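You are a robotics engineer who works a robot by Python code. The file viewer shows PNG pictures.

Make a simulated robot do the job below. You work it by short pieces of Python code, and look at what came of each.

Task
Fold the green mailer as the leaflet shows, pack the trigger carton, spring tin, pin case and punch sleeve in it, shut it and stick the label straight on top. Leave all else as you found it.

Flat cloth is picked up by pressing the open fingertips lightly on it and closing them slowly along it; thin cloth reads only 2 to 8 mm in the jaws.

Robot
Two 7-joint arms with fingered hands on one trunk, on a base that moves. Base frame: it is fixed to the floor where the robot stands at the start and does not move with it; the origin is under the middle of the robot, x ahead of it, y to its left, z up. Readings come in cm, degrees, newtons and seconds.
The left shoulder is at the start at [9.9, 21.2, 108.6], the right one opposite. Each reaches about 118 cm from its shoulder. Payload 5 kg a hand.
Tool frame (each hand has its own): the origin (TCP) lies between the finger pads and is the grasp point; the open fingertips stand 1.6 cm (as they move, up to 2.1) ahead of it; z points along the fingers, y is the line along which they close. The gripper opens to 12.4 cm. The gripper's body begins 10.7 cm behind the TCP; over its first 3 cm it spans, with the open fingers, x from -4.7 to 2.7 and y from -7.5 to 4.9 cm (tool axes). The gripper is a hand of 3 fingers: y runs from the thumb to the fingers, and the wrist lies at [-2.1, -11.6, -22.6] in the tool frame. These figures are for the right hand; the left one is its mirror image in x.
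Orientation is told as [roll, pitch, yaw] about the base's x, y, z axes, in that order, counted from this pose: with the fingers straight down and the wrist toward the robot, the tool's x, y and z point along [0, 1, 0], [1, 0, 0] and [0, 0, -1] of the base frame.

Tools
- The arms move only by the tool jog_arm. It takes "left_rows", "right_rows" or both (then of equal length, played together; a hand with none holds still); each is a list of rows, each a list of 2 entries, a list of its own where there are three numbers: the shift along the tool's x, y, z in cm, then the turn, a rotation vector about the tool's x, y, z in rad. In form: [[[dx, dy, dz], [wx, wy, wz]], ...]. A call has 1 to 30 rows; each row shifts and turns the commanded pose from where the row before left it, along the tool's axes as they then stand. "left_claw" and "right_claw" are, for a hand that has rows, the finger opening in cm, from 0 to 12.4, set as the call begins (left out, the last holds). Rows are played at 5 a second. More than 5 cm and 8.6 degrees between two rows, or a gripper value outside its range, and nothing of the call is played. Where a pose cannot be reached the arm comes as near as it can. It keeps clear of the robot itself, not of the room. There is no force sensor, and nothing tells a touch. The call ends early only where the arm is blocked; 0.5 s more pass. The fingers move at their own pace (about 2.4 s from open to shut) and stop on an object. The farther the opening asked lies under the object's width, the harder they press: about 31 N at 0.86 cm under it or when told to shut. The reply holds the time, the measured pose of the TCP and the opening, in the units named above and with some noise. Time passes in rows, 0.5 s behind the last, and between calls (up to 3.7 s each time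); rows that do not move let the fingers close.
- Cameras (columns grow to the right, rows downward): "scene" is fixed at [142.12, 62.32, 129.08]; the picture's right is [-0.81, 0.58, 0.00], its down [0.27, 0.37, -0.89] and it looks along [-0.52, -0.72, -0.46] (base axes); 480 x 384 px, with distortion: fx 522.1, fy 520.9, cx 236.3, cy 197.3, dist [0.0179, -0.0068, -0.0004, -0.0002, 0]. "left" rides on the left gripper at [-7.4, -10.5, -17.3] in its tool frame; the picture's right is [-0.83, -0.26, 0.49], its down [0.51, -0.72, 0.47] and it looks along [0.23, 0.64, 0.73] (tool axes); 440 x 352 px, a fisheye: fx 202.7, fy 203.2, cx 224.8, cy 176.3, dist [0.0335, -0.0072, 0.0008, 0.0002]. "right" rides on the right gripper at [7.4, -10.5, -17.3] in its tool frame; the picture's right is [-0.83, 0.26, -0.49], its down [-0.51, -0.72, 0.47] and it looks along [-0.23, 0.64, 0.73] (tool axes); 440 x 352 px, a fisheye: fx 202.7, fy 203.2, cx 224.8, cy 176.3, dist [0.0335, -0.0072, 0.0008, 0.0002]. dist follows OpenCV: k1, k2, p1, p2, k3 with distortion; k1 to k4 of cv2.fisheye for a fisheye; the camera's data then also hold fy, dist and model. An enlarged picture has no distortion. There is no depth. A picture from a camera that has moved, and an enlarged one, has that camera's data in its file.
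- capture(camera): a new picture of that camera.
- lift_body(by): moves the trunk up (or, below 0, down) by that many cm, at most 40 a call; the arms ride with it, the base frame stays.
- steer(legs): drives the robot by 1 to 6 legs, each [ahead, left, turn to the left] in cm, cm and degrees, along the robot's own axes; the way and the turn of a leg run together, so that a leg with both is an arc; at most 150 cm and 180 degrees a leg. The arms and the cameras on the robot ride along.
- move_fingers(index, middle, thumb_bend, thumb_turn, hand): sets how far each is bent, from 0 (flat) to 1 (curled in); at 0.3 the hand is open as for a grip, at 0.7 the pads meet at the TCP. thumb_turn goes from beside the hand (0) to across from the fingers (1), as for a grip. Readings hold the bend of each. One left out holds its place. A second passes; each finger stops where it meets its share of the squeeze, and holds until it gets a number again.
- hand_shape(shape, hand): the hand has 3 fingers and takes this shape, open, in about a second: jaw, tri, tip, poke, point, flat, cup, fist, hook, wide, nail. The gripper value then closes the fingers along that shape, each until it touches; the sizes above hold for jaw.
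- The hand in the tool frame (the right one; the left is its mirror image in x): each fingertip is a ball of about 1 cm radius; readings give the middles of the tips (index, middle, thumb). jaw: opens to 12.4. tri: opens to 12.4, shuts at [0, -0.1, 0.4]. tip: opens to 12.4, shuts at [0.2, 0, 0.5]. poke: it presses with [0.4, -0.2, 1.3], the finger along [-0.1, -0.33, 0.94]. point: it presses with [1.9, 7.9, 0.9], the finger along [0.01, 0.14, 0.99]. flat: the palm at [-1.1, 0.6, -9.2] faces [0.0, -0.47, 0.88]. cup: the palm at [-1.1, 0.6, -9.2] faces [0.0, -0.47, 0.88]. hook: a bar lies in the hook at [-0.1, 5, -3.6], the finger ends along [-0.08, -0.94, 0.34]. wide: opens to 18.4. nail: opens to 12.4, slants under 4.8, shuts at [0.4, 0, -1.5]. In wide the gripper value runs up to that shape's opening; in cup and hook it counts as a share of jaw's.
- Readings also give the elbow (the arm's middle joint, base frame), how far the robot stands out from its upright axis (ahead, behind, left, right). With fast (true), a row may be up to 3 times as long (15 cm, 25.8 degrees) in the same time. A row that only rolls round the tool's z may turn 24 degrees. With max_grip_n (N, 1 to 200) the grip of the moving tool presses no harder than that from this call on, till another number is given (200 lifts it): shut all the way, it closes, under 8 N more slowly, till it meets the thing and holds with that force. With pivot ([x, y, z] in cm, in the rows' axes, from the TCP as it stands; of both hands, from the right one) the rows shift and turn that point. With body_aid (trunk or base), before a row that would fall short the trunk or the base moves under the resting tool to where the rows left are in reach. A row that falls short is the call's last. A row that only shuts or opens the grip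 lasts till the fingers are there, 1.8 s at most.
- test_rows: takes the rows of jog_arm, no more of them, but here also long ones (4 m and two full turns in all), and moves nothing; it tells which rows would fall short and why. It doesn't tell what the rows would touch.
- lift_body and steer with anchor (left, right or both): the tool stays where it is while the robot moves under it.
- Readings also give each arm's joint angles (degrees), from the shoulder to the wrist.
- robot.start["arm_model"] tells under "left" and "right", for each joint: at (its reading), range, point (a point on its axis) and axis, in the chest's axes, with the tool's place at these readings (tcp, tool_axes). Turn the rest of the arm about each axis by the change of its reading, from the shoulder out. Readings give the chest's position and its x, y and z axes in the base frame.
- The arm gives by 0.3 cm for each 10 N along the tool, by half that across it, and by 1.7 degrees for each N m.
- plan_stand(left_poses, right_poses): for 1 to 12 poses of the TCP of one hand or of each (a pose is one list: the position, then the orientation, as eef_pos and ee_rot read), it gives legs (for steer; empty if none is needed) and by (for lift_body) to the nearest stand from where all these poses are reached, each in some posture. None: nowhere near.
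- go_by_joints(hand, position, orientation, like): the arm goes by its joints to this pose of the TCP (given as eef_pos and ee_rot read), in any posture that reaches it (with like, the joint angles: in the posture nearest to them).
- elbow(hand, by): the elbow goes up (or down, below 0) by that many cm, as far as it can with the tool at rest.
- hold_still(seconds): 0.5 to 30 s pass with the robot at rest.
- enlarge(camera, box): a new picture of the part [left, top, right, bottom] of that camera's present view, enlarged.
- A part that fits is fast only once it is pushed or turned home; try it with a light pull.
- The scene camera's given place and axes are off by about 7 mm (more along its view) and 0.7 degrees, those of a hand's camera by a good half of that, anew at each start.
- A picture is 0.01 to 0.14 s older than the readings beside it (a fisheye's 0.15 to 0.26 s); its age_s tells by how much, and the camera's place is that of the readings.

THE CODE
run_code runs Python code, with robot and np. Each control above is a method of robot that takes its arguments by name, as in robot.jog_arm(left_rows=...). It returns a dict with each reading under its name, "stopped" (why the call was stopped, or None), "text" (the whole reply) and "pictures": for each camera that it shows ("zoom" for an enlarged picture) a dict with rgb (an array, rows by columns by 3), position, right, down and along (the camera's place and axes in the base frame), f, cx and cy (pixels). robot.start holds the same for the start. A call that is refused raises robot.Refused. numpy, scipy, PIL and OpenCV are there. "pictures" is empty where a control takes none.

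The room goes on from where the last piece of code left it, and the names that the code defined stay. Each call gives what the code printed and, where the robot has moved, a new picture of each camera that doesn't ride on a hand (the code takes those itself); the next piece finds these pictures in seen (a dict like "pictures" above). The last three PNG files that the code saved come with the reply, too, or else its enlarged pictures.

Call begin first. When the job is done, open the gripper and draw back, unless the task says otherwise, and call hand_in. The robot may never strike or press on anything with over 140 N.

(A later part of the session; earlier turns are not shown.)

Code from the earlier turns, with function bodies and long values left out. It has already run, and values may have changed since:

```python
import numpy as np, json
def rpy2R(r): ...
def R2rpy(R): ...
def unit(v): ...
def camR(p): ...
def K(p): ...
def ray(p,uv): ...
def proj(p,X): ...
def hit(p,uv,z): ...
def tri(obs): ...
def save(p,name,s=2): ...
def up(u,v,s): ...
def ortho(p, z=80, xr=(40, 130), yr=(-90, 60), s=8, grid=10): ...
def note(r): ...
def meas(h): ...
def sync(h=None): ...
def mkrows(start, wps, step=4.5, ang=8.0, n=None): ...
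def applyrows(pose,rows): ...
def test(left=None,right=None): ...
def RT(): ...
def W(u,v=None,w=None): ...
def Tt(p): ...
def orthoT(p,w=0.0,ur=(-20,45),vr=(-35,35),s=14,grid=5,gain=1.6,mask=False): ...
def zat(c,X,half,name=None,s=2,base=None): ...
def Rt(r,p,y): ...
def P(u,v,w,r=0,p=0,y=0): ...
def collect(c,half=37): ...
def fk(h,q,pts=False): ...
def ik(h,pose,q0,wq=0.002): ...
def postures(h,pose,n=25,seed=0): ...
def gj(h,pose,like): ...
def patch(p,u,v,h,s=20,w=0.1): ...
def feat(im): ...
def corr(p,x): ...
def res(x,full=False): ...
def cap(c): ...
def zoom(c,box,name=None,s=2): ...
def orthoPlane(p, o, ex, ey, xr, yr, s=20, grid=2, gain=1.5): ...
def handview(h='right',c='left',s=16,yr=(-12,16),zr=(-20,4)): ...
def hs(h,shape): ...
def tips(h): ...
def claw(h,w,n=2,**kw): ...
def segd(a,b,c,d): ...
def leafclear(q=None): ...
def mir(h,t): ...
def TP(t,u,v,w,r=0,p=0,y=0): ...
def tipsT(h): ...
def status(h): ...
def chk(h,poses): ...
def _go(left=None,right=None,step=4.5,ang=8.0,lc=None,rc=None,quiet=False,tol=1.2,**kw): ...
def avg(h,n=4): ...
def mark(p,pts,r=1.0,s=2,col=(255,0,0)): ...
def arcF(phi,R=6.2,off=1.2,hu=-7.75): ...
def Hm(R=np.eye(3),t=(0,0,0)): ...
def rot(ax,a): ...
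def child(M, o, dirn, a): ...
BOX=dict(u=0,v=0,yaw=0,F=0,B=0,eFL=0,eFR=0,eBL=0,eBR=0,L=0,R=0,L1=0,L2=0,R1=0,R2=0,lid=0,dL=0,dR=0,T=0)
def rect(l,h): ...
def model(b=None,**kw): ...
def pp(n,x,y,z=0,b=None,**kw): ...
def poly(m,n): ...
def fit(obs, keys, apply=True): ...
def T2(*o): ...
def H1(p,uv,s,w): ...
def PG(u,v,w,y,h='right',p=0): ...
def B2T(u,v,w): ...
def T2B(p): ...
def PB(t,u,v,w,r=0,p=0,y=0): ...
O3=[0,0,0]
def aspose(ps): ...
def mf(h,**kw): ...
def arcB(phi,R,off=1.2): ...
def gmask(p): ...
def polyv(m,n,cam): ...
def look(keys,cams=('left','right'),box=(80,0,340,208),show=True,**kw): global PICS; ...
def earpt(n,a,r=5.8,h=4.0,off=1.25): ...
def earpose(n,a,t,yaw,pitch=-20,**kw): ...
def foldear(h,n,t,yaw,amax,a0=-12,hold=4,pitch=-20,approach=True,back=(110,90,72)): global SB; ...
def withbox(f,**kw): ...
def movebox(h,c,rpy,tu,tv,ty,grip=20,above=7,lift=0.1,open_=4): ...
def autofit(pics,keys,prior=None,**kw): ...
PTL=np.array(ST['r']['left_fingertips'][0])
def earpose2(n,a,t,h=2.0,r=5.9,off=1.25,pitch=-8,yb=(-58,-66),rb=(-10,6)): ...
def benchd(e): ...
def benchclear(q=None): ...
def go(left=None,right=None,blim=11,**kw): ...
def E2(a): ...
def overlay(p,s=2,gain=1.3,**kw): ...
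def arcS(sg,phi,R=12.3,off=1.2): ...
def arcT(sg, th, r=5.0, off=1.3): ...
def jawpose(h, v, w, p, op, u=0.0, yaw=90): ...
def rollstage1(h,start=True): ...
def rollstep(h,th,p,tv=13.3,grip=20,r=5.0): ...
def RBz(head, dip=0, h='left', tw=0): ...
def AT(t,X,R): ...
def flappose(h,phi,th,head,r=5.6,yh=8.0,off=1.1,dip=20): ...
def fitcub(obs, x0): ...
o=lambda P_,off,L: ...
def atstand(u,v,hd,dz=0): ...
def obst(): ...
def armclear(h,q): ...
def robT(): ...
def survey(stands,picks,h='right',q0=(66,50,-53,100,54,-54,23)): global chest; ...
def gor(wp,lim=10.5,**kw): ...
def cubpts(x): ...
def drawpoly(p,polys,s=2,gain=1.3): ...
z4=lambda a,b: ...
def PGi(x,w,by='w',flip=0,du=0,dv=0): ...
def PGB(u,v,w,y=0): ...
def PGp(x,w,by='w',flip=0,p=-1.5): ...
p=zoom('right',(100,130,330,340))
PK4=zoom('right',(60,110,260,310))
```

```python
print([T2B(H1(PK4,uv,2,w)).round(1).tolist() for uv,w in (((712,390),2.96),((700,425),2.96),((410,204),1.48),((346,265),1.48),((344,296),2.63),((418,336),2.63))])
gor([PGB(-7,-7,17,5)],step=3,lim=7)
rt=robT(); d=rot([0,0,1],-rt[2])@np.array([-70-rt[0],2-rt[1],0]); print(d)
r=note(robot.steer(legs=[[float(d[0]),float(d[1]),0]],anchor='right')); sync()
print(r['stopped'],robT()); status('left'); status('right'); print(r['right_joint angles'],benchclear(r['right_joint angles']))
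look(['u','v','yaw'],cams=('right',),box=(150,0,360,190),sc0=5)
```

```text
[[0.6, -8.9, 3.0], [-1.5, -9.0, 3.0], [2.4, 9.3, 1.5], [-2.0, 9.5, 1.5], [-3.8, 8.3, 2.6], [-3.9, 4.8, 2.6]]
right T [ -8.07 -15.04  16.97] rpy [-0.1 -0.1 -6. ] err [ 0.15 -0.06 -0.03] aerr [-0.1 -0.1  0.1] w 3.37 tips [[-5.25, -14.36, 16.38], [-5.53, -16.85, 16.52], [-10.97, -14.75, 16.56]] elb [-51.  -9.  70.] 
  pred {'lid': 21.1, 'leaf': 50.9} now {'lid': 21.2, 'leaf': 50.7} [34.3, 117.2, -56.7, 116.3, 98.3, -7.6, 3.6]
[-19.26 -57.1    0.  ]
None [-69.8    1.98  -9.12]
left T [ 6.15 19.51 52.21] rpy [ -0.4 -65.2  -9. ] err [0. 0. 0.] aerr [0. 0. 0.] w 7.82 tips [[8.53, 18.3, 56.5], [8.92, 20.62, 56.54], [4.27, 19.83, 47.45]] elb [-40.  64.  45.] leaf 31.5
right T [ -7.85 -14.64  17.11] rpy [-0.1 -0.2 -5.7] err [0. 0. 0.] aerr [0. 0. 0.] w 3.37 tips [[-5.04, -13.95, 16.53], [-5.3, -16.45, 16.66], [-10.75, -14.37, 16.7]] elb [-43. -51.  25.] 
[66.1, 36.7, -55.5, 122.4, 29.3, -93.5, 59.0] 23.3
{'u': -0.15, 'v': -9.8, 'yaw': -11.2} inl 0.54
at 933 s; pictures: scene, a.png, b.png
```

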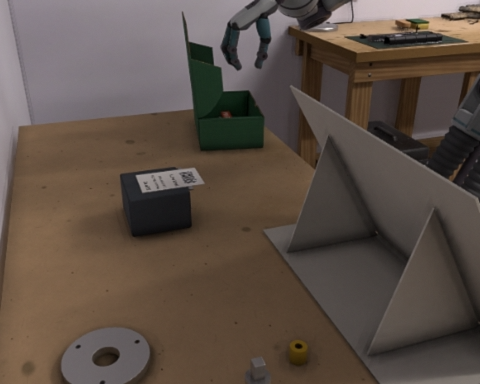

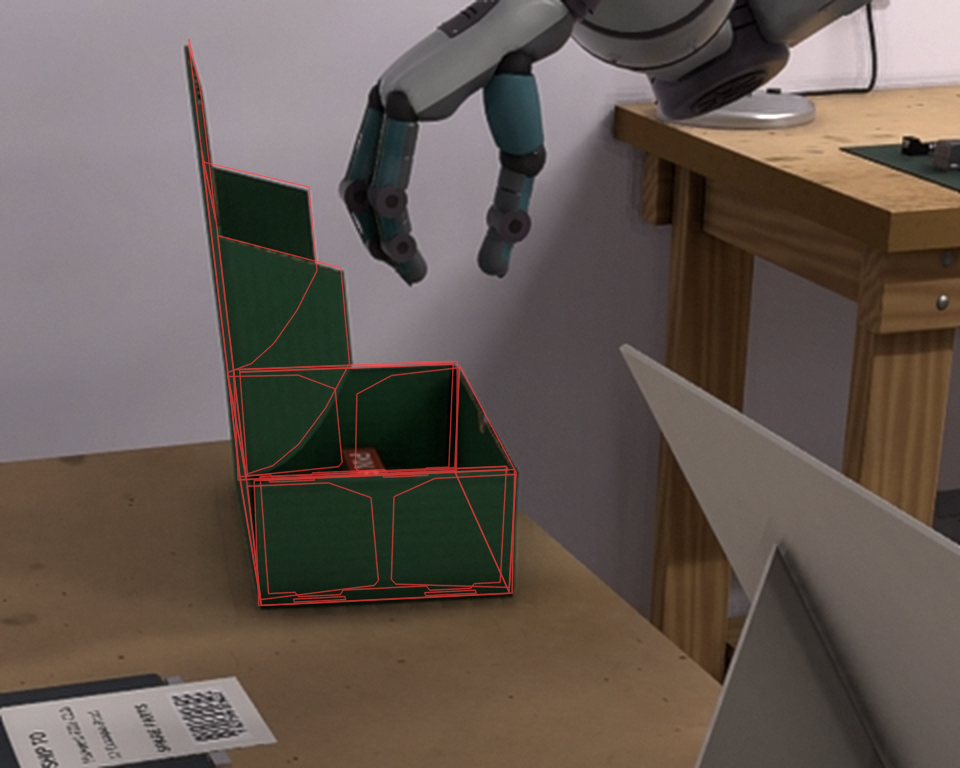

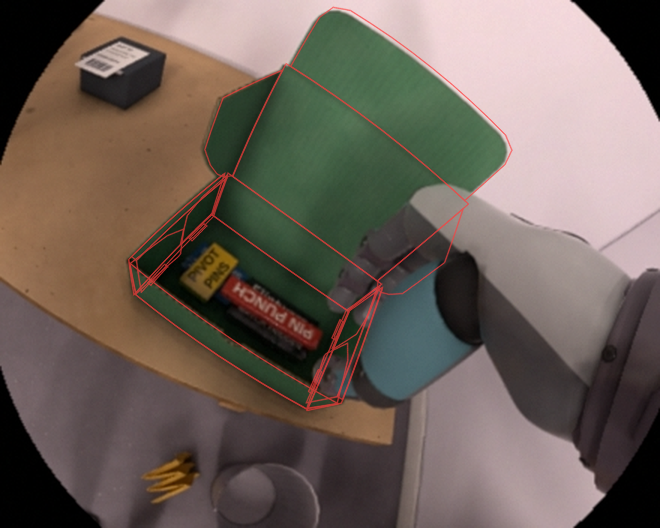

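```python
BOX.update(u=-0.05,v=-9.7,yaw=-11.1)
claw('right',8.0,3)
go(right=[PB(O3,-1,-4.5,13,0,0,1),PB(O3,-0.85,-4.5,4,0,0,1)],step=2.5,quiet=True)
go(right=PB(O3,-0.85,-4.5,0.95,0,0,1),step=0.7,tol=2)
ps=[P(-6,20,40,0,-35,-10),AT(PTL,B2T(2,21,22),RBz(-80,45)),flappose('left',65,0,80,r=5.2,dip=35),flappose('left',127,-9,68,r=5.2,dip=30)]
chk('left',ps)
go(left=ps[0],step=4,quiet=True); hs('left','point')
go(left=ps[1:3],step=3.5)
look([],box=(150,0,360,190))
```

```text
right T [ -1.51 -13.88   1.76] rpy [-0.1  0.  -9.9] err [0.24 0.07 0.81] aerr [-0.1  0.   0.2] w 7.93 tips [[3.45, -13.91, 1.41], [3.02, -16.29, 1.33], [-6.64, -13.0, 1.34]] elb [-43. -46.  20.] 
left e 0.9 [ 88.  82. -66. 144.  23. -64.  76.] margin 0.0 elb [-44.  67.  49.] 26.5
left e 0.0 [ 75.  73. -72. 120.  52. -28.  85.] margin 24.0 elb [-40.  64.  43.] 21.7
left e 0.0 [ 62.  62. -65. 114.  40. -21.  94.] margin 30.0 elb [-37.  60.  34.] 20.8
left e 0.0 [ 47.  49. -50. 118.  14. -37. 114.] margin 26.0 elb [-39.  53.  23.] 26.6
Traceback (most recent call last):
  File "code156", line 7, in <module>
    go(left=ps[0],step=4,quiet=True); hs('left','point')
    ~~^^^^^^^^^^^^^^^^^^^^^^^^^^^^^^
  File "code82", line 16, in go
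    return _goL(left=left,right=right,**kw)
  File "code23", line 16, in go
    return _go(left=left,right=right,**kw)
  File "code24", line 17, in _go
    if not t['text'].startswith('every row is in reach'): raise Exception('TEST: '+t['text'])
                                                          ^^^^^^^^^^^^^^^^^^^^^^^^^^^^^^^^^^^
Exception: TEST: left hand would fall short: row 5 (row 5: joint 4 at its end (1 is at the shoulder); short by 2.4 cm and 4.0 degrees; the last pose is in reach with the trunk moved by 5.0 cm; with body_aid the robot looks for a place from which the rows are in reach)
left fingertips at the last pose, as now bent (base frame): [[73.4, -19.1, 122.3], [74.5, -17.0, 122.3], [66.3, -14.5, 116.7]]
at 938 s; pictures: scene
```

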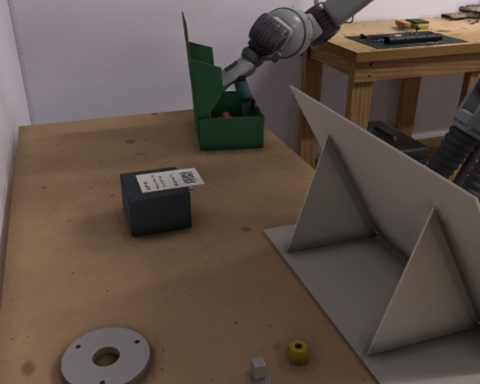

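```python
hs('left','point')
ps=[P(6,16,38,0,-35,-20),AT(PTL,B2T(4,22,23),RBz(-80,45)),flappose('left',65,0,80,r=5.2,dip=35)]
go(left=ps,step=3.5)
look([],box=(150,0,360,190))
```

```text
left T [-0.37  4.49 14.69] rpy [-55.3  -0.1  -1.1] err [ 0.02 -0.1  -0.23] aerr [-0.3 -0.1 -0. ] w 0.01 tips [[7.46, 3.22, 16.28], [-1.17, 10.95, 17.41], [3.4, 5.77, 18.41]] elb [-37.  59.  34.] leaf 20.6
at 944 s; pictures: scene, a.png, b.png
```

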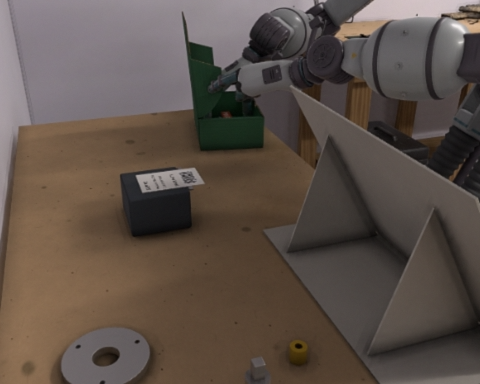

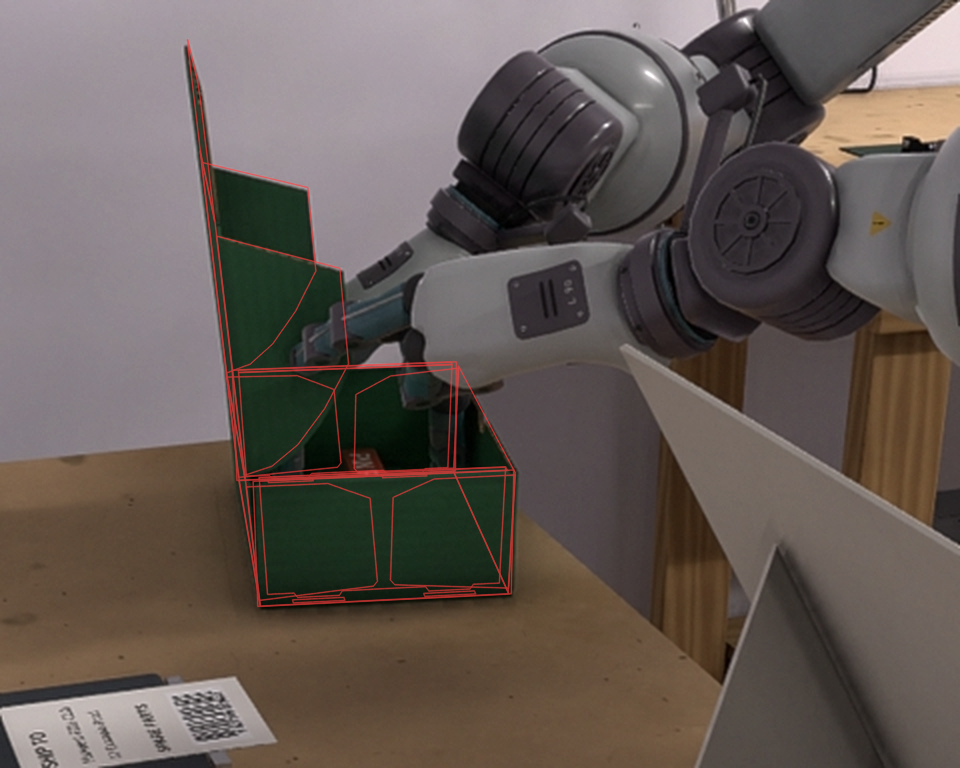

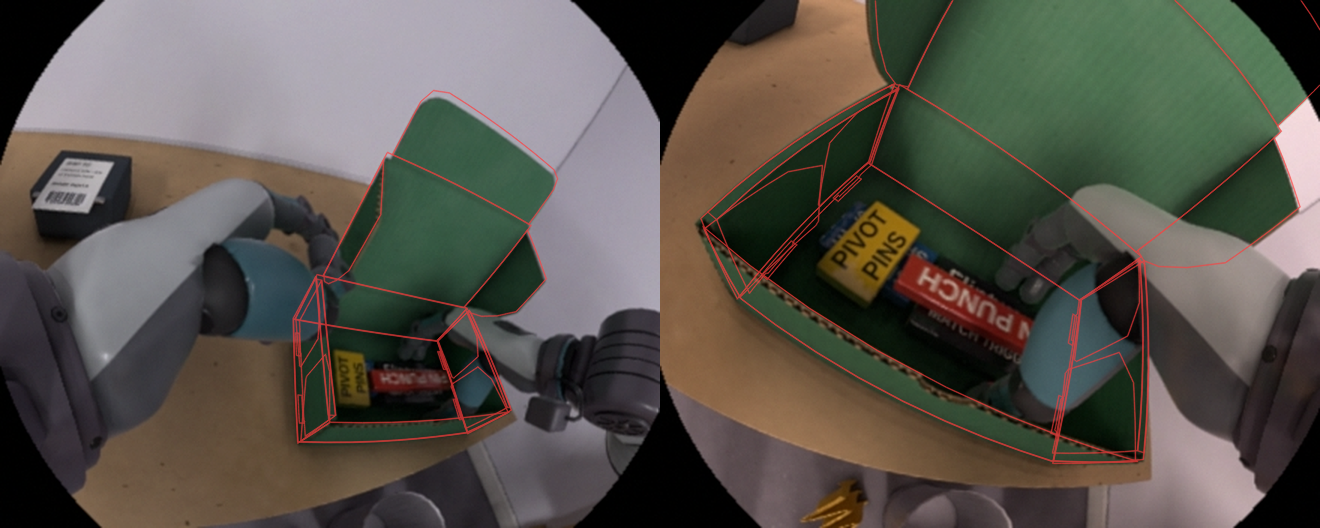

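```python
go(left=[flappose('left',*s,r=5.2,dip=30) for s in ((85,0,79),(100,-3,76),(115,-7,72),(127,-9,68))],step=1.2,quiet=True)
BOX.update(lid=-4,dL=127)
look(['lid','dL'],box=(150,0,360,190),prior={'lid':6,'dL':6},show=False)
save(np.hstack([overlay(p,1.5) for p in PICS[1:]]),'c',1)
note(robot.hold_still(seconds=1.5))
go(left=[flappose('left',*s,r=5.2,dip=32) for s in ((110,-6,72),(90,0,78),(68,0,82))],step=1.5,quiet=True)
BOX.update(lid=-2,dL=90)
look(['lid','dL'],box=(150,0,360,190),prior={'lid':6,'dL':6})
```

```text
{'lid': -2.1, 'dL': 129.8} inl 0.44
{'lid': -1.2, 'dL': 98.3} inl 0.45
at 949 s; pictures: scene, c.png, a.png, b.png
```

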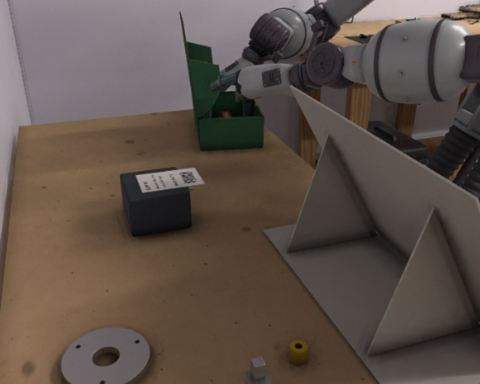

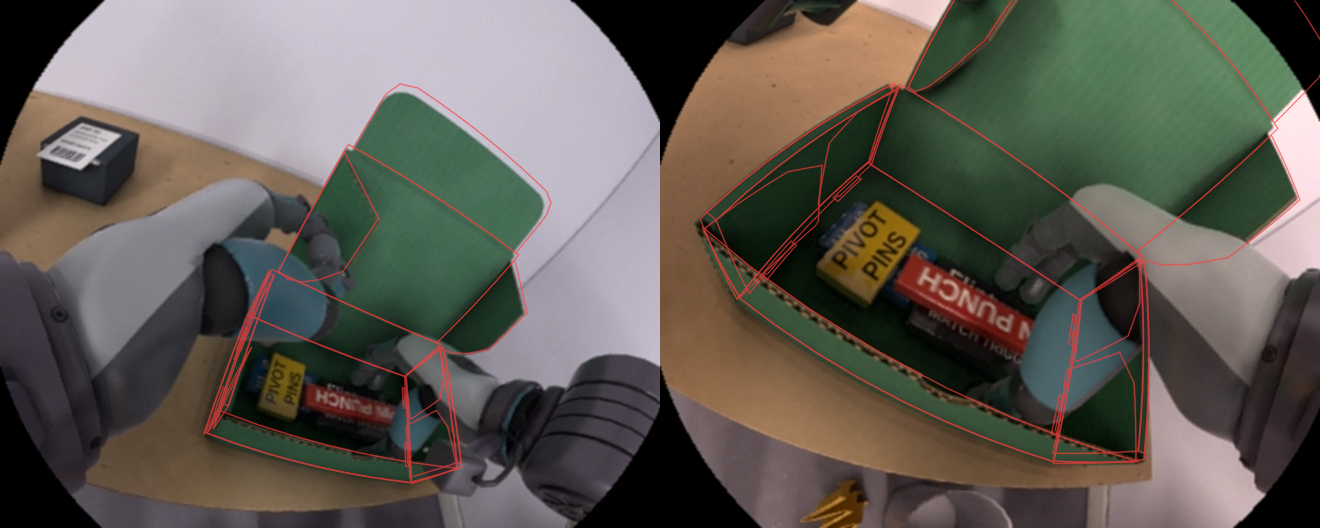

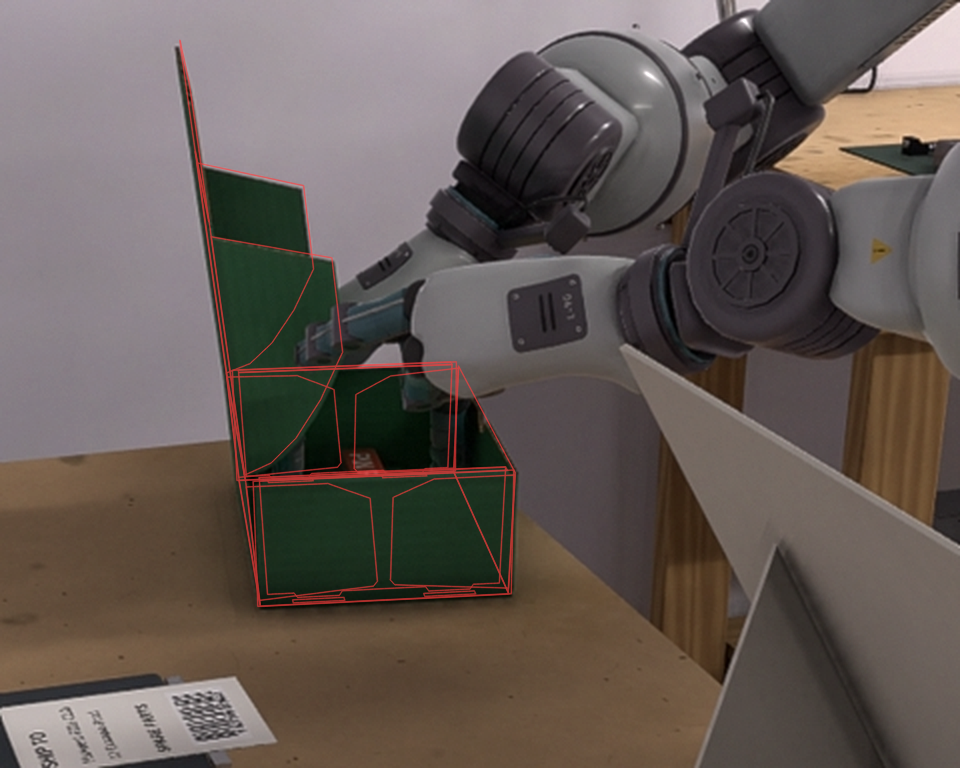

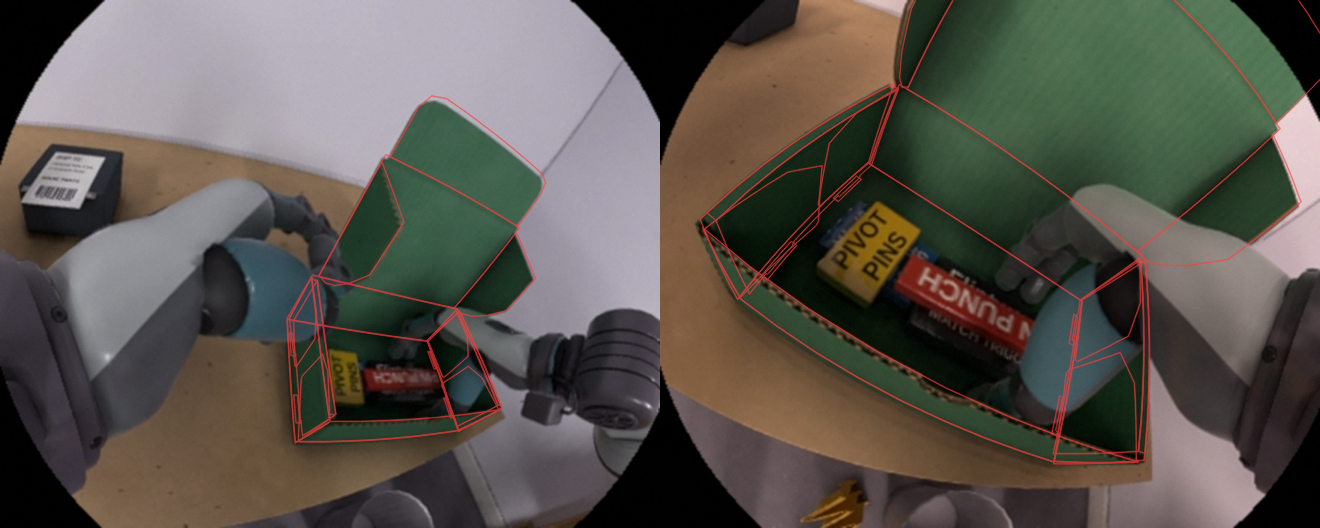

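```python
go(left=AT(PTL,B2T(3,22,22),RBz(-80,45)),step=3,quiet=True)
go(right=[PB(O3,-0.85,-4.5,3,0,0,1),PB(O3,-1,-4.5,13,0,0,1)],step=2,tol=2,quiet=True)
claw('right',0.5,6)
IXR=np.array([0.85,1.25,0.5])
def backpose(phi): return TP(IXR,*pp('dL',5.8,-11.2,1.1,dL=phi),0,0,BOX['yaw'])
go(right=[PB(O3,0,2,18,0,0,0),backpose(112)],step=2.5,quiet=True)
go(right=[backpose(100),backpose(84)],step=0.6)
BOX.update(dL=84); look(['dL'],cams=('left','right'),box=(150,0,360,190),prior={'dL':6},show=False)
go(right=[backpose(112),PB(O3,-3,-2,19,0,0,0)],step=1.5,quiet=True)
BOX.update(dL=93); look(['u','v','yaw','lid','dL','dR'],box=(150,0,360,190),prior={'lid':6,'dL':6})
```

```text
right T [ 4.41 -0.52 20.19] rpy [ -0.1   0.1 -11.1] err [ 0.34  0.09 -0.13] aerr [-0.1  0.1 -0. ] w 0.58 tips [[5.65, 0.01, 19.7], [5.31, -2.29, 19.69], [3.12, -0.22, 19.88]] elb [-30. -35.  27.] 
{'dL': 85.0} inl 0.50
{'u': -0.02, 'v': -9.61, 'yaw': -11.2, 'lid': -0.2, 'dL': 88.7, 'dR': 138.0} inl 0.61
diverged ['dR']
{'u': -0.0, 'v': -9.61, 'yaw': -11.1, 'lid': -0.1, 'dL': 88.8} inl 0.60
at 962 s; pictures: scene, a.png, b.png
```

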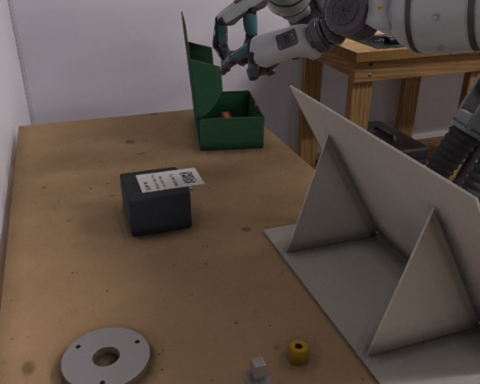

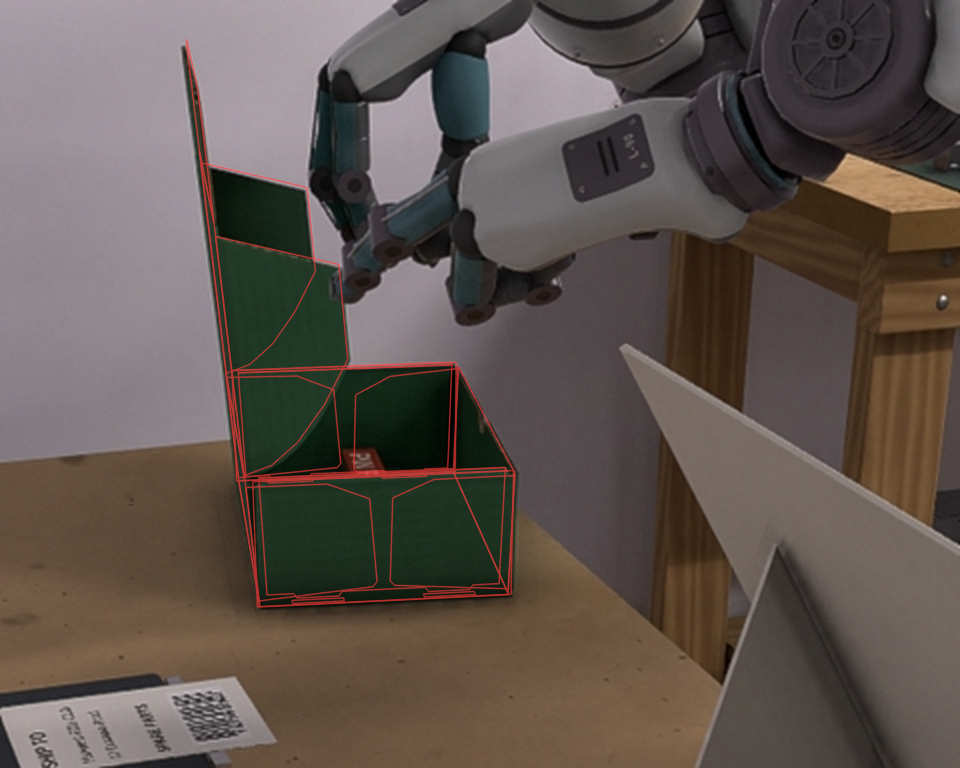

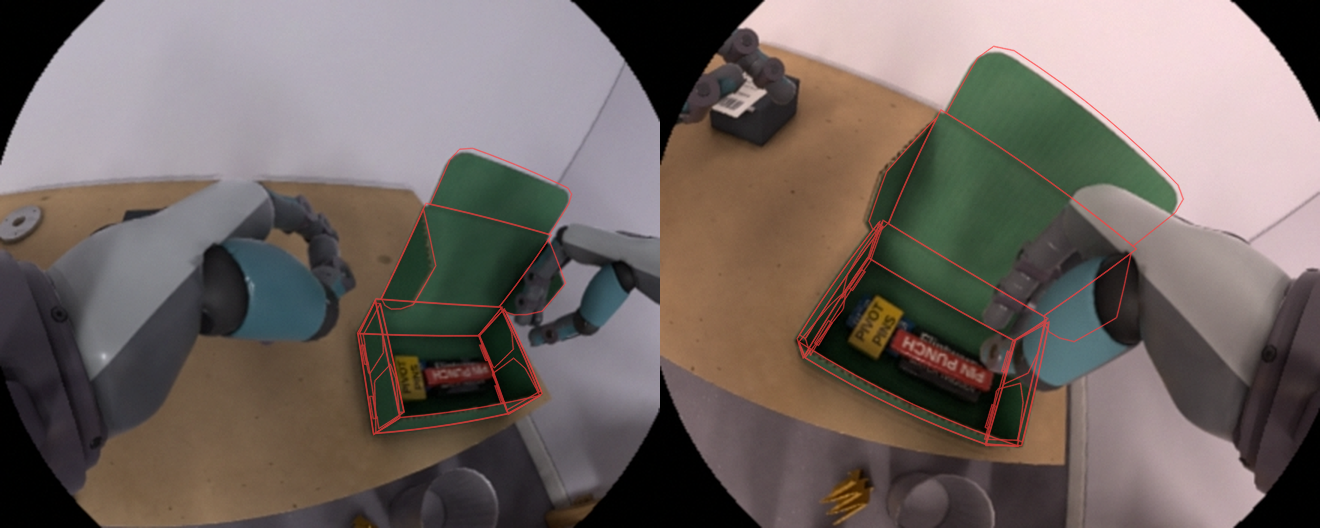

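```python
BOX.update(dR=91,dL=88,T=0)
PTK=np.array([0.1,-0.3,0.45])
def tuckpose(th,T,pitch,r=5.3,v=2.0,back=0):
    X=pp('T',r,-v,0,lid=th,T=T); p,R=TP(PTK,*X,0,pitch,BOX['yaw']); return (p-back*R[:,2],R)
print(T2B(pp('T',5.3,-2.0,0)))
tseq=[(0,0,-15),(10,4,-25),(12,20,-40),(10,40,-54),(5,60,-65),(0,80,-74),(-6,100,-81),(-12,116,-86)]
chk('left',[P(0,12,36,0,-25,-15),tuckpose(0,0,-15,back=6)]+[tuckpose(*s) for s in tseq])
for s in tseq[-3:]:
    p,R=tuckpose(*s); print(T2B(Tt(p)).round(1),'wrist',T2B(Tt(p+R@np.array([2.1,-11.6,-22.6]))).round(1),'cam',T2B(Tt(p+R@np.array([-7.4,-10.5,-17.3]))).round(1))
hold=[PB(O3,-6,-8,19,0,0,40),PB(O3,-5.2,-11.6,13,0,0,90),PB(O3,-5.0,-11.6,6.2,0,0,90)]
chk('right',hold)
```

```text
[ 9.9 -2.  28.6]
left e 0.0 [ 92.  66. -70. 134.  32. -68.  68.] margin 10.0 elb [-33.  61.  46.] 31.4
left e 0.0 [100.  29. -75. 106.  35. -85.  71.] margin 30.0 elb [-16.  35.  45.] 26.7
left e 0.0 [ 96.  28. -78. 103.  31. -81.  72.] margin 34.0 elb [-16.  35.  42.] 25.5
left e 0.0 [ 94.  31. -80. 114.  17. -83.  79.] margin 30.0 elb [-17.  37.  40.] 24.8
left e 0.0 [ 89.  33. -85. 120.  -4. -85.  86.] margin 24.0 elb [-19.  38.  37.] 24.5
left e 0.0 [ 86.  33. -91. 120. -25. -86.  92.] margin 24.0 elb [-20.  39.  34.] 24.2
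left e 0.0 [ 84.  32. -95. 116. -41. -86.  98.] margin 28.0 elb [-21.  38.  32.] 24.0
left e 0.0 [ 82.  31. -98. 110. -53. -87. 104.] margin 28.0 elb [-21.  37.  31.] 23.9
left e 0.0 [  81.   29. -100.  103.  -61.  -89.  109.] margin 26.0 elb [-21.  36.  30.] 23.7
left e 0.0 [  80.   27. -102.   97.  -66.  -90.  114.] margin 25.0 elb [-21.  34.  29.] 23.8
[ 4.  -2.1 25. ] wrist [-20.9  -0.   20.1] cam [-15.5  -9.5  19.7]
[ 5.3 -2.1 23.5] wrist [-18.8  -0.   15.6] cam [-13.4  -9.5  15.8]
[ 6.9 -2.1 22.2] wrist [-16.4  -0.   12.2] cam [-11.   -9.5  12.9]
right e 0.0 [ 67.  43. -50. 119.  52. -75.  22.] margin 25.0 elb [-45. -55.  28.] 
right e 0.0 [ 63.  40. -44. 101.  84. -79. -45.] margin 36.0 elb [-45. -53.  25.] 
right e 0.0 [ 60.  39. -46.  97.  82. -75. -50.] margin 40.0 elb [-47. -52.  23.]
at 962 s; pictures: none, as the robot has not moved
```

```python
def tuckpose(th,T,pitch,r=5.3,v=4.0,back=0):
    X=pp('T',r,v,0,lid=th,T=T); p,R=TP(PTK,*X,0,pitch,BOX['yaw']); return (p-back*R[:,2],R)
go(right=hold[:2],step=3,rc=3.2,quiet=True)
go(right=hold[2],step=1.5)
claw('right',0,5,max_grip_n=25); status('right')
go(left=P(0,14,33,0,-25,-15),step=3.5,quiet=True)
hs('left','jaw'); claw('left',4.0,4,max_grip_n=200)
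go(left=[tuckpose(0,0,-15,back=9),tuckpose(0,0,-15,back=5)],step=3)
look(['u','v','yaw','lid'],box=(130,0,340,168))
```

```text
right T [ -6.92 -20.12   6.17] rpy [ 0.2  0.1 79.1] err [ 0.22 -0.08 -0.03] aerr [-0.1  0.2  0.2] w 3.25 tips [[-7.16, -17.45, 5.75], [-4.88, -17.88, 5.62], [-7.41, -22.7, 5.87]] elb [-45. -54.  27.] 
right T [ -6.96 -20.15   6.18] rpy [ 0.1  0.2 79. ] err [ 0.18 -0.12 -0.02] aerr [-0.2  0.1  0.1] w 0.57 tips [[-7.5, -19.23, 5.81], [-5.25, -19.73, 5.58], [-7.29, -21.89, 5.87]] elb [-45. -54.  27.] 
left T [ 9.34 -7.29 33.8 ] rpy [ -0.1 -15.  -11.3] err [ 0.02  0.18 -0.14] aerr [-0.1  0.  -0.2] w 3.9 tips [[12.16, -8.77, 34.16], [12.61, -6.44, 34.15], [6.49, -6.72, 32.62]] elb [-18.  40.  44.] leaf 26.8
{'u': 0.59, 'v': -9.88, 'yaw': -12.0, 'lid': 1.5} inl 0.58
at 977 s; pictures: scene, a.png, b.png
```

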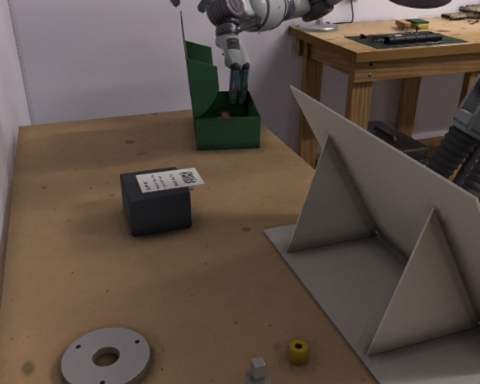

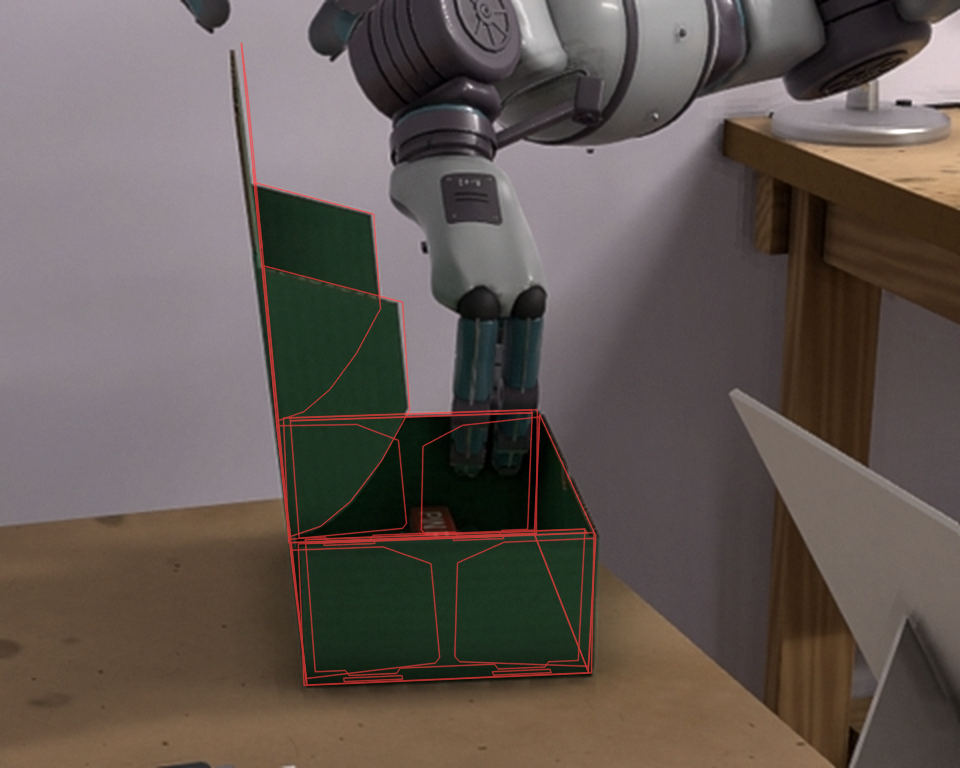

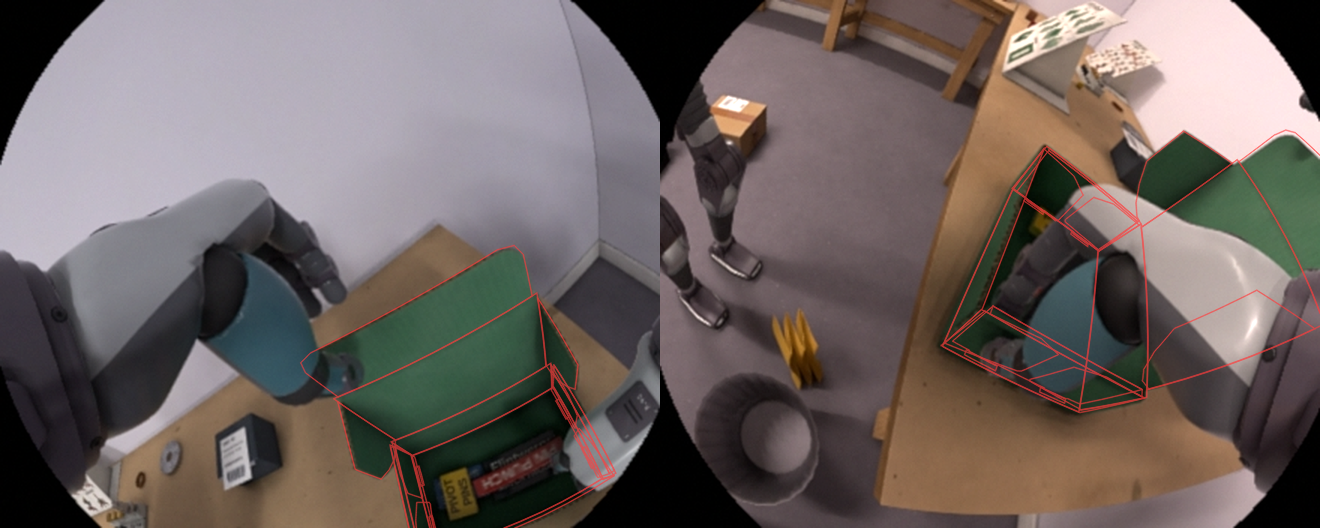

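```python
BOX.update(lid=0.3)
go(left=[tuckpose(0.3,0,-15,back=2.5),tuckpose(0.3,0,-15)],step=1.5,quiet=True)
claw('left',0,6,max_grip_n=10); status('left')
go(left=[tuckpose(*s) for s in ((5,1,-20),(11,5,-27),(12,12,-34),(12,20,-40),(11,30,-47),(10,40,-54))],step=1.0,ang=4)
BOX.update(lid=10,T=40)
look(['lid','T'],box=(130,0,340,168),prior={'lid':6,'T':12})
```

```text
left T [11.15 -8.3  28.96] rpy [ -0.1 -14.8 -11.8] err [ 0.04 -0.17 -0.16] aerr [-0.1  0.2  0.2] w 0.0 tips [[11.92, -9.29, 28.68], [12.51, -7.04, 28.78], [10.24, -8.06, 28.37]] elb [-18.  39.  42.] leaf 25.7
left T [ 3.88 -6.58 27.75] rpy [ -0.4 -54.1 -11.3] err [-0.29  0.08  0.26] aerr [-0.3 -0.1  0.4] w 0.07 tips [[4.78, -7.59, 28.26], [5.29, -5.24, 28.47], [3.64, -6.55, 26.9]] elb [-24.  45.  33.] leaf 26.4
{'lid': 16.3, 'T': 27.5} inl 0.51
at 985 s; pictures: scene, a.png, b.png
```

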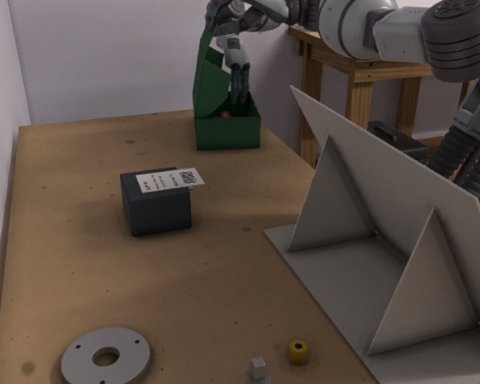

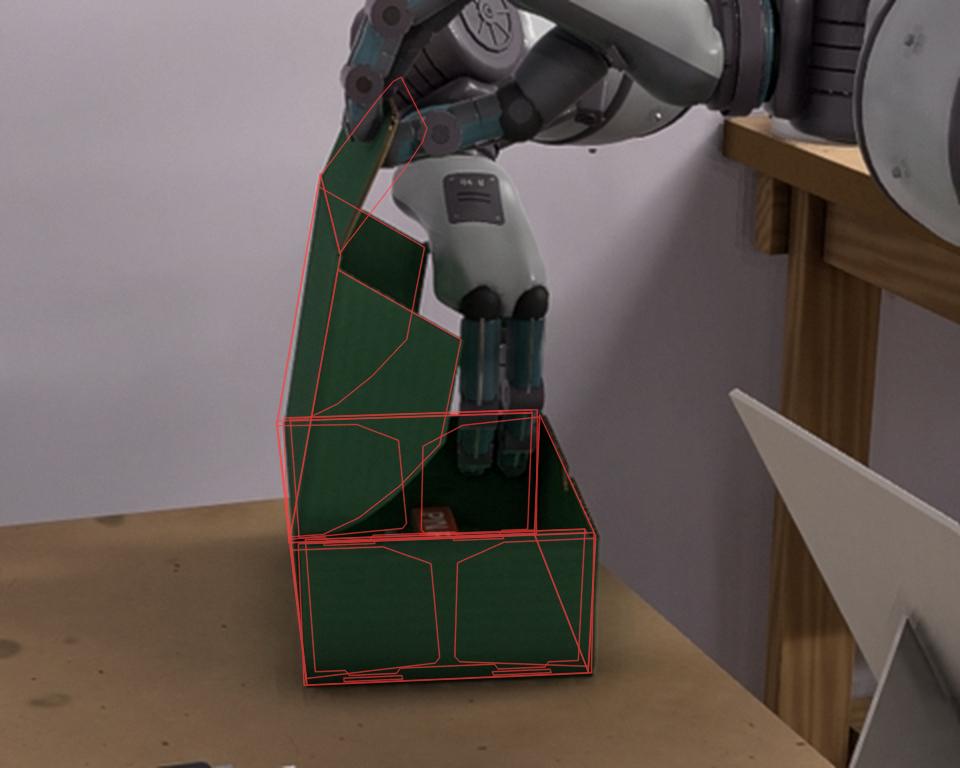

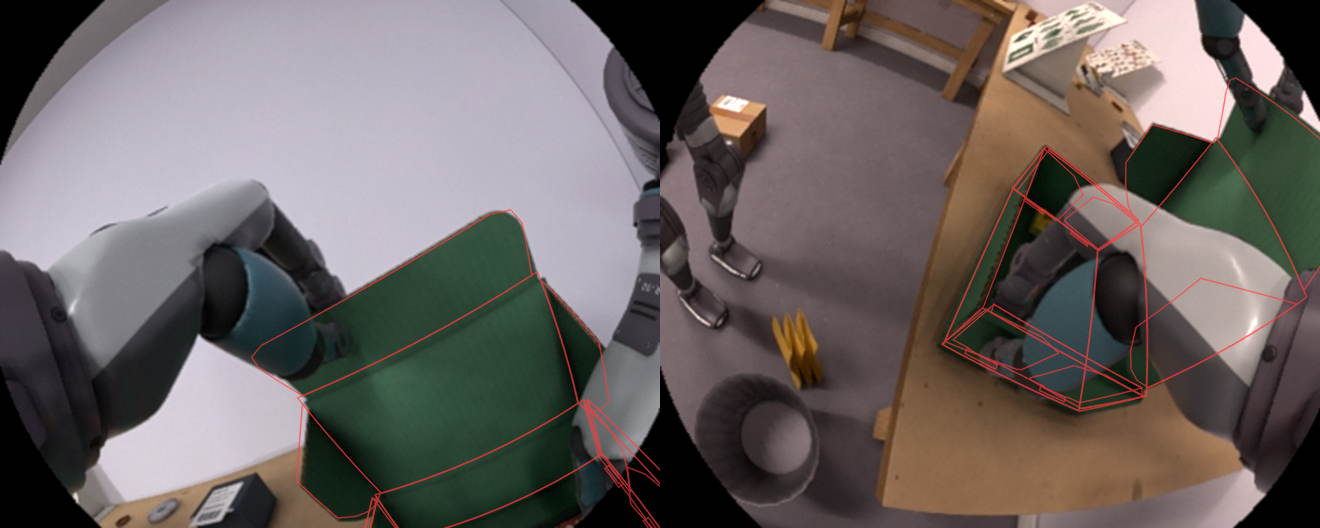

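```python
claw('left',0,3,max_grip_n=28); status('left')
go(left=[tuckpose(*s,r=4.8) for s in ((10,45,-57),(8,55,-62),(5,65,-67))],step=0.7,ang=3)
BOX.update(lid=6,T=60)
look(['lid','T'],box=(130,0,340,168),prior={'lid':6,'T':15})
```

```text
left T [ 3.94 -6.61 27.75] rpy [ -0.6 -53.9 -11.5] err [-0.22  0.05  0.26] aerr [-0.3  0.2  0. ] w 0.02 tips [[4.61, -7.8, 28.18], [5.31, -5.31, 28.36], [3.73, -6.63, 27.08]] elb [-24.  45.  33.] leaf 26.4
left T [ 4.74 -6.77 25.93] rpy [ -1.1 -67.2 -11. ] err [-0.05  0.02  0.15] aerr [-0.5 -0.1 -0. ] w 0.01 tips [[5.32, -7.96, 26.55], [5.76, -5.42, 26.71], [4.65, -6.68, 25.18]] elb [-25.  44.  30.] leaf 25.7
{'lid': 4.3, 'T': 66.8} inl 0.51
at 987 s; pictures: scene, a.png, b.png
```

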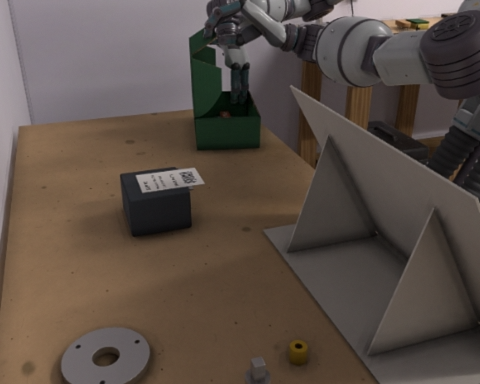

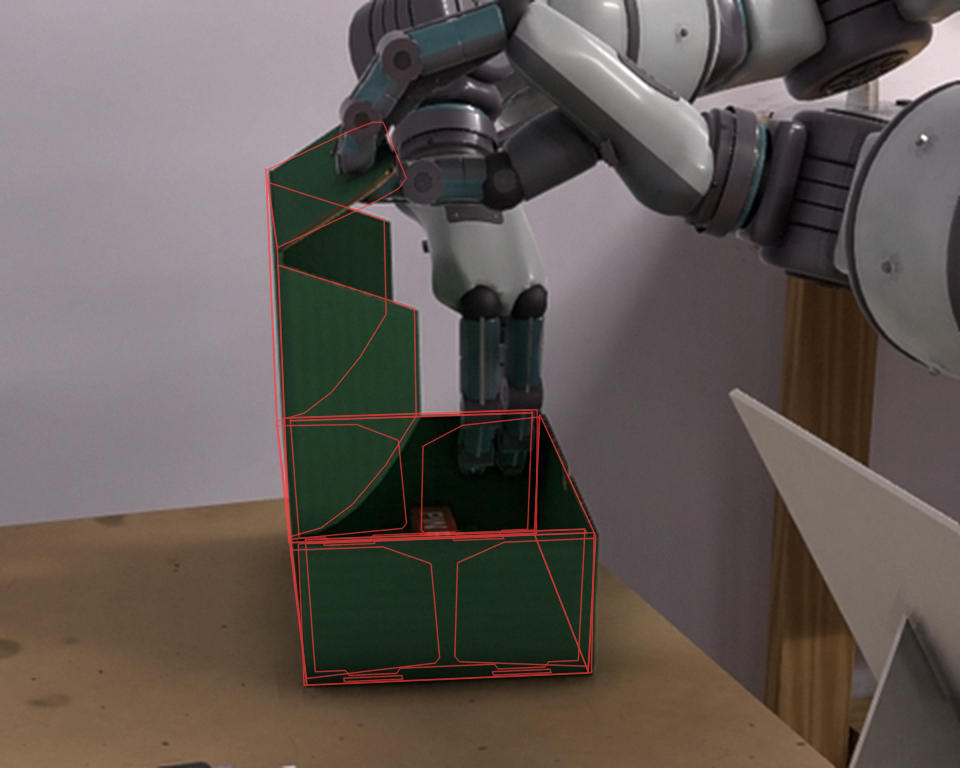

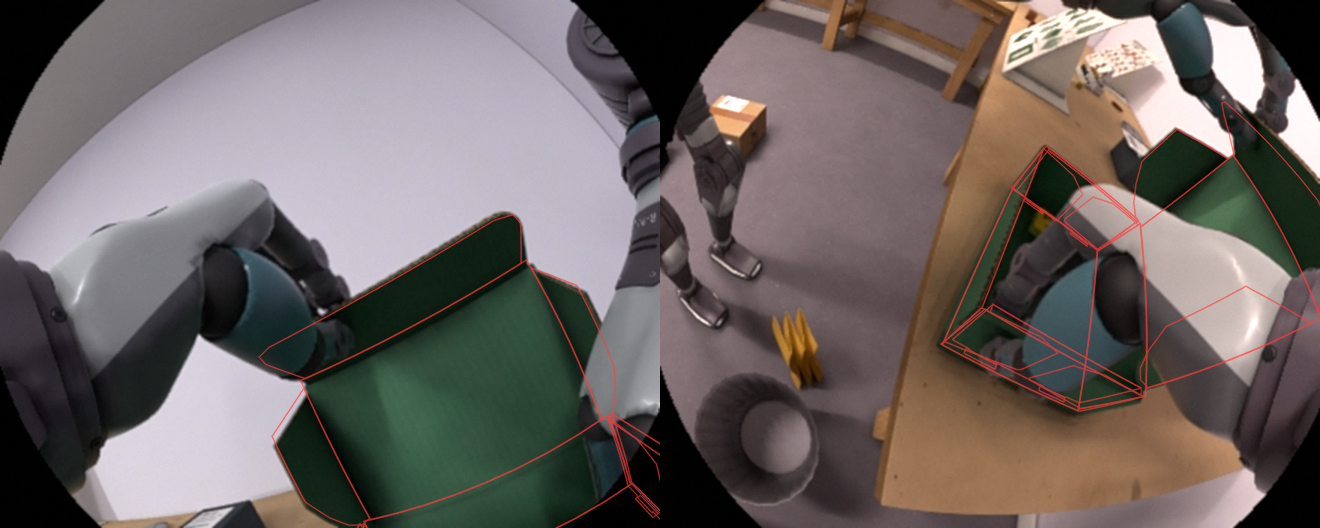

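```python
go(left=[tuckpose(*s,r=4.8) for s in ((2,76,-73),(-2,88,-79),(-6,101,-84))],step=0.8,ang=3,max_grip_n=18)
BOX.update(lid=-5,T=98)
look(['lid','T'],box=(130,0,340,168),prior={'lid':6,'T':10})
```

```text
left T [ 6.96 -7.28 23.49] rpy [ -3.8 -84.4  -8.3] err [-0.15  0.    0.09] aerr [-0.4 -0.3 -0.1] w 0.01 tips [[7.35, -8.45, 24.32], [7.78, -5.88, 24.26], [7.13, -7.42, 22.57]] elb [-25.  41.  27.] leaf 24.2
{'lid': -7.0, 'T': 102.8} inl 0.60
at 989 s; pictures: scene, a.png, b.png
```

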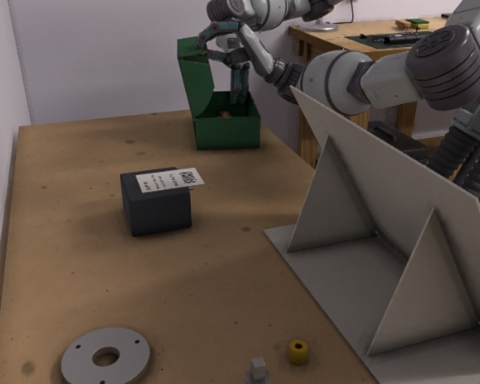

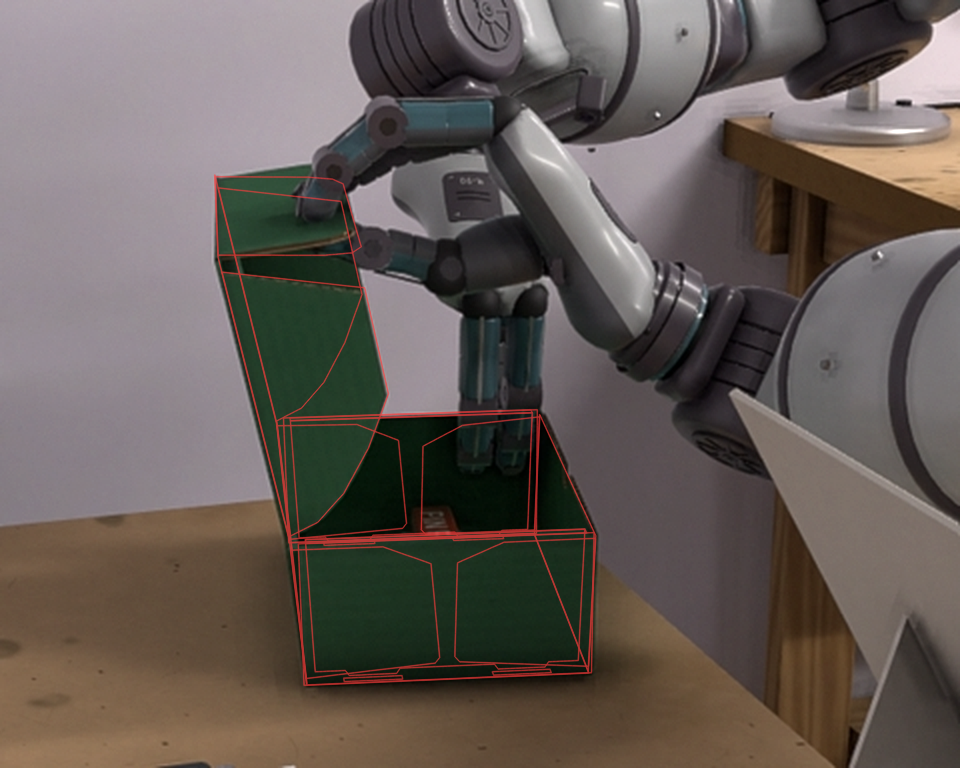

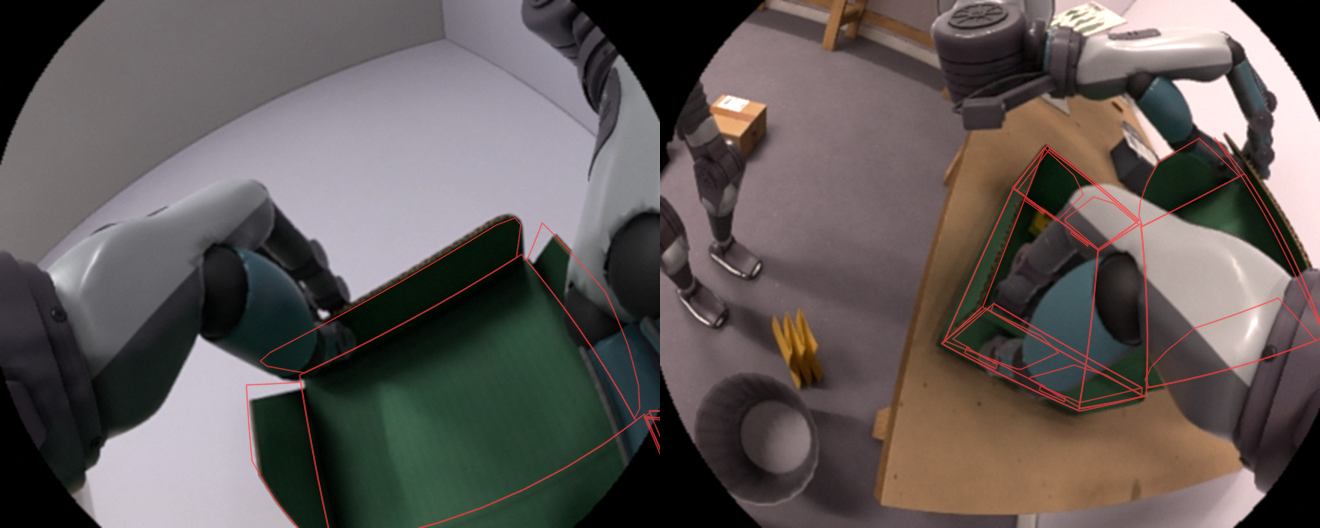

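```python
go(left=[tuckpose(*s,r=4.8) for s in ((-10,112,-85),(-14,122,-86))],step=0.6,ang=3)
BOX.update(lid=-14,T=116)
look([],box=(130,0,340,168))
```

```text
left T [ 9.01 -7.73 21.85] rpy [ -6.1 -86.2  -6.1] err [-0.24  0.01  0.07] aerr [-0.4 -0.1 -0.2] w 0.02 tips [[9.37, -8.89, 22.7], [9.78, -6.37, 22.68], [9.23, -7.88, 20.85]] elb [-25.  39.  26.] leaf 23.7
at 990 s; pictures: scene, a.png, b.png
```

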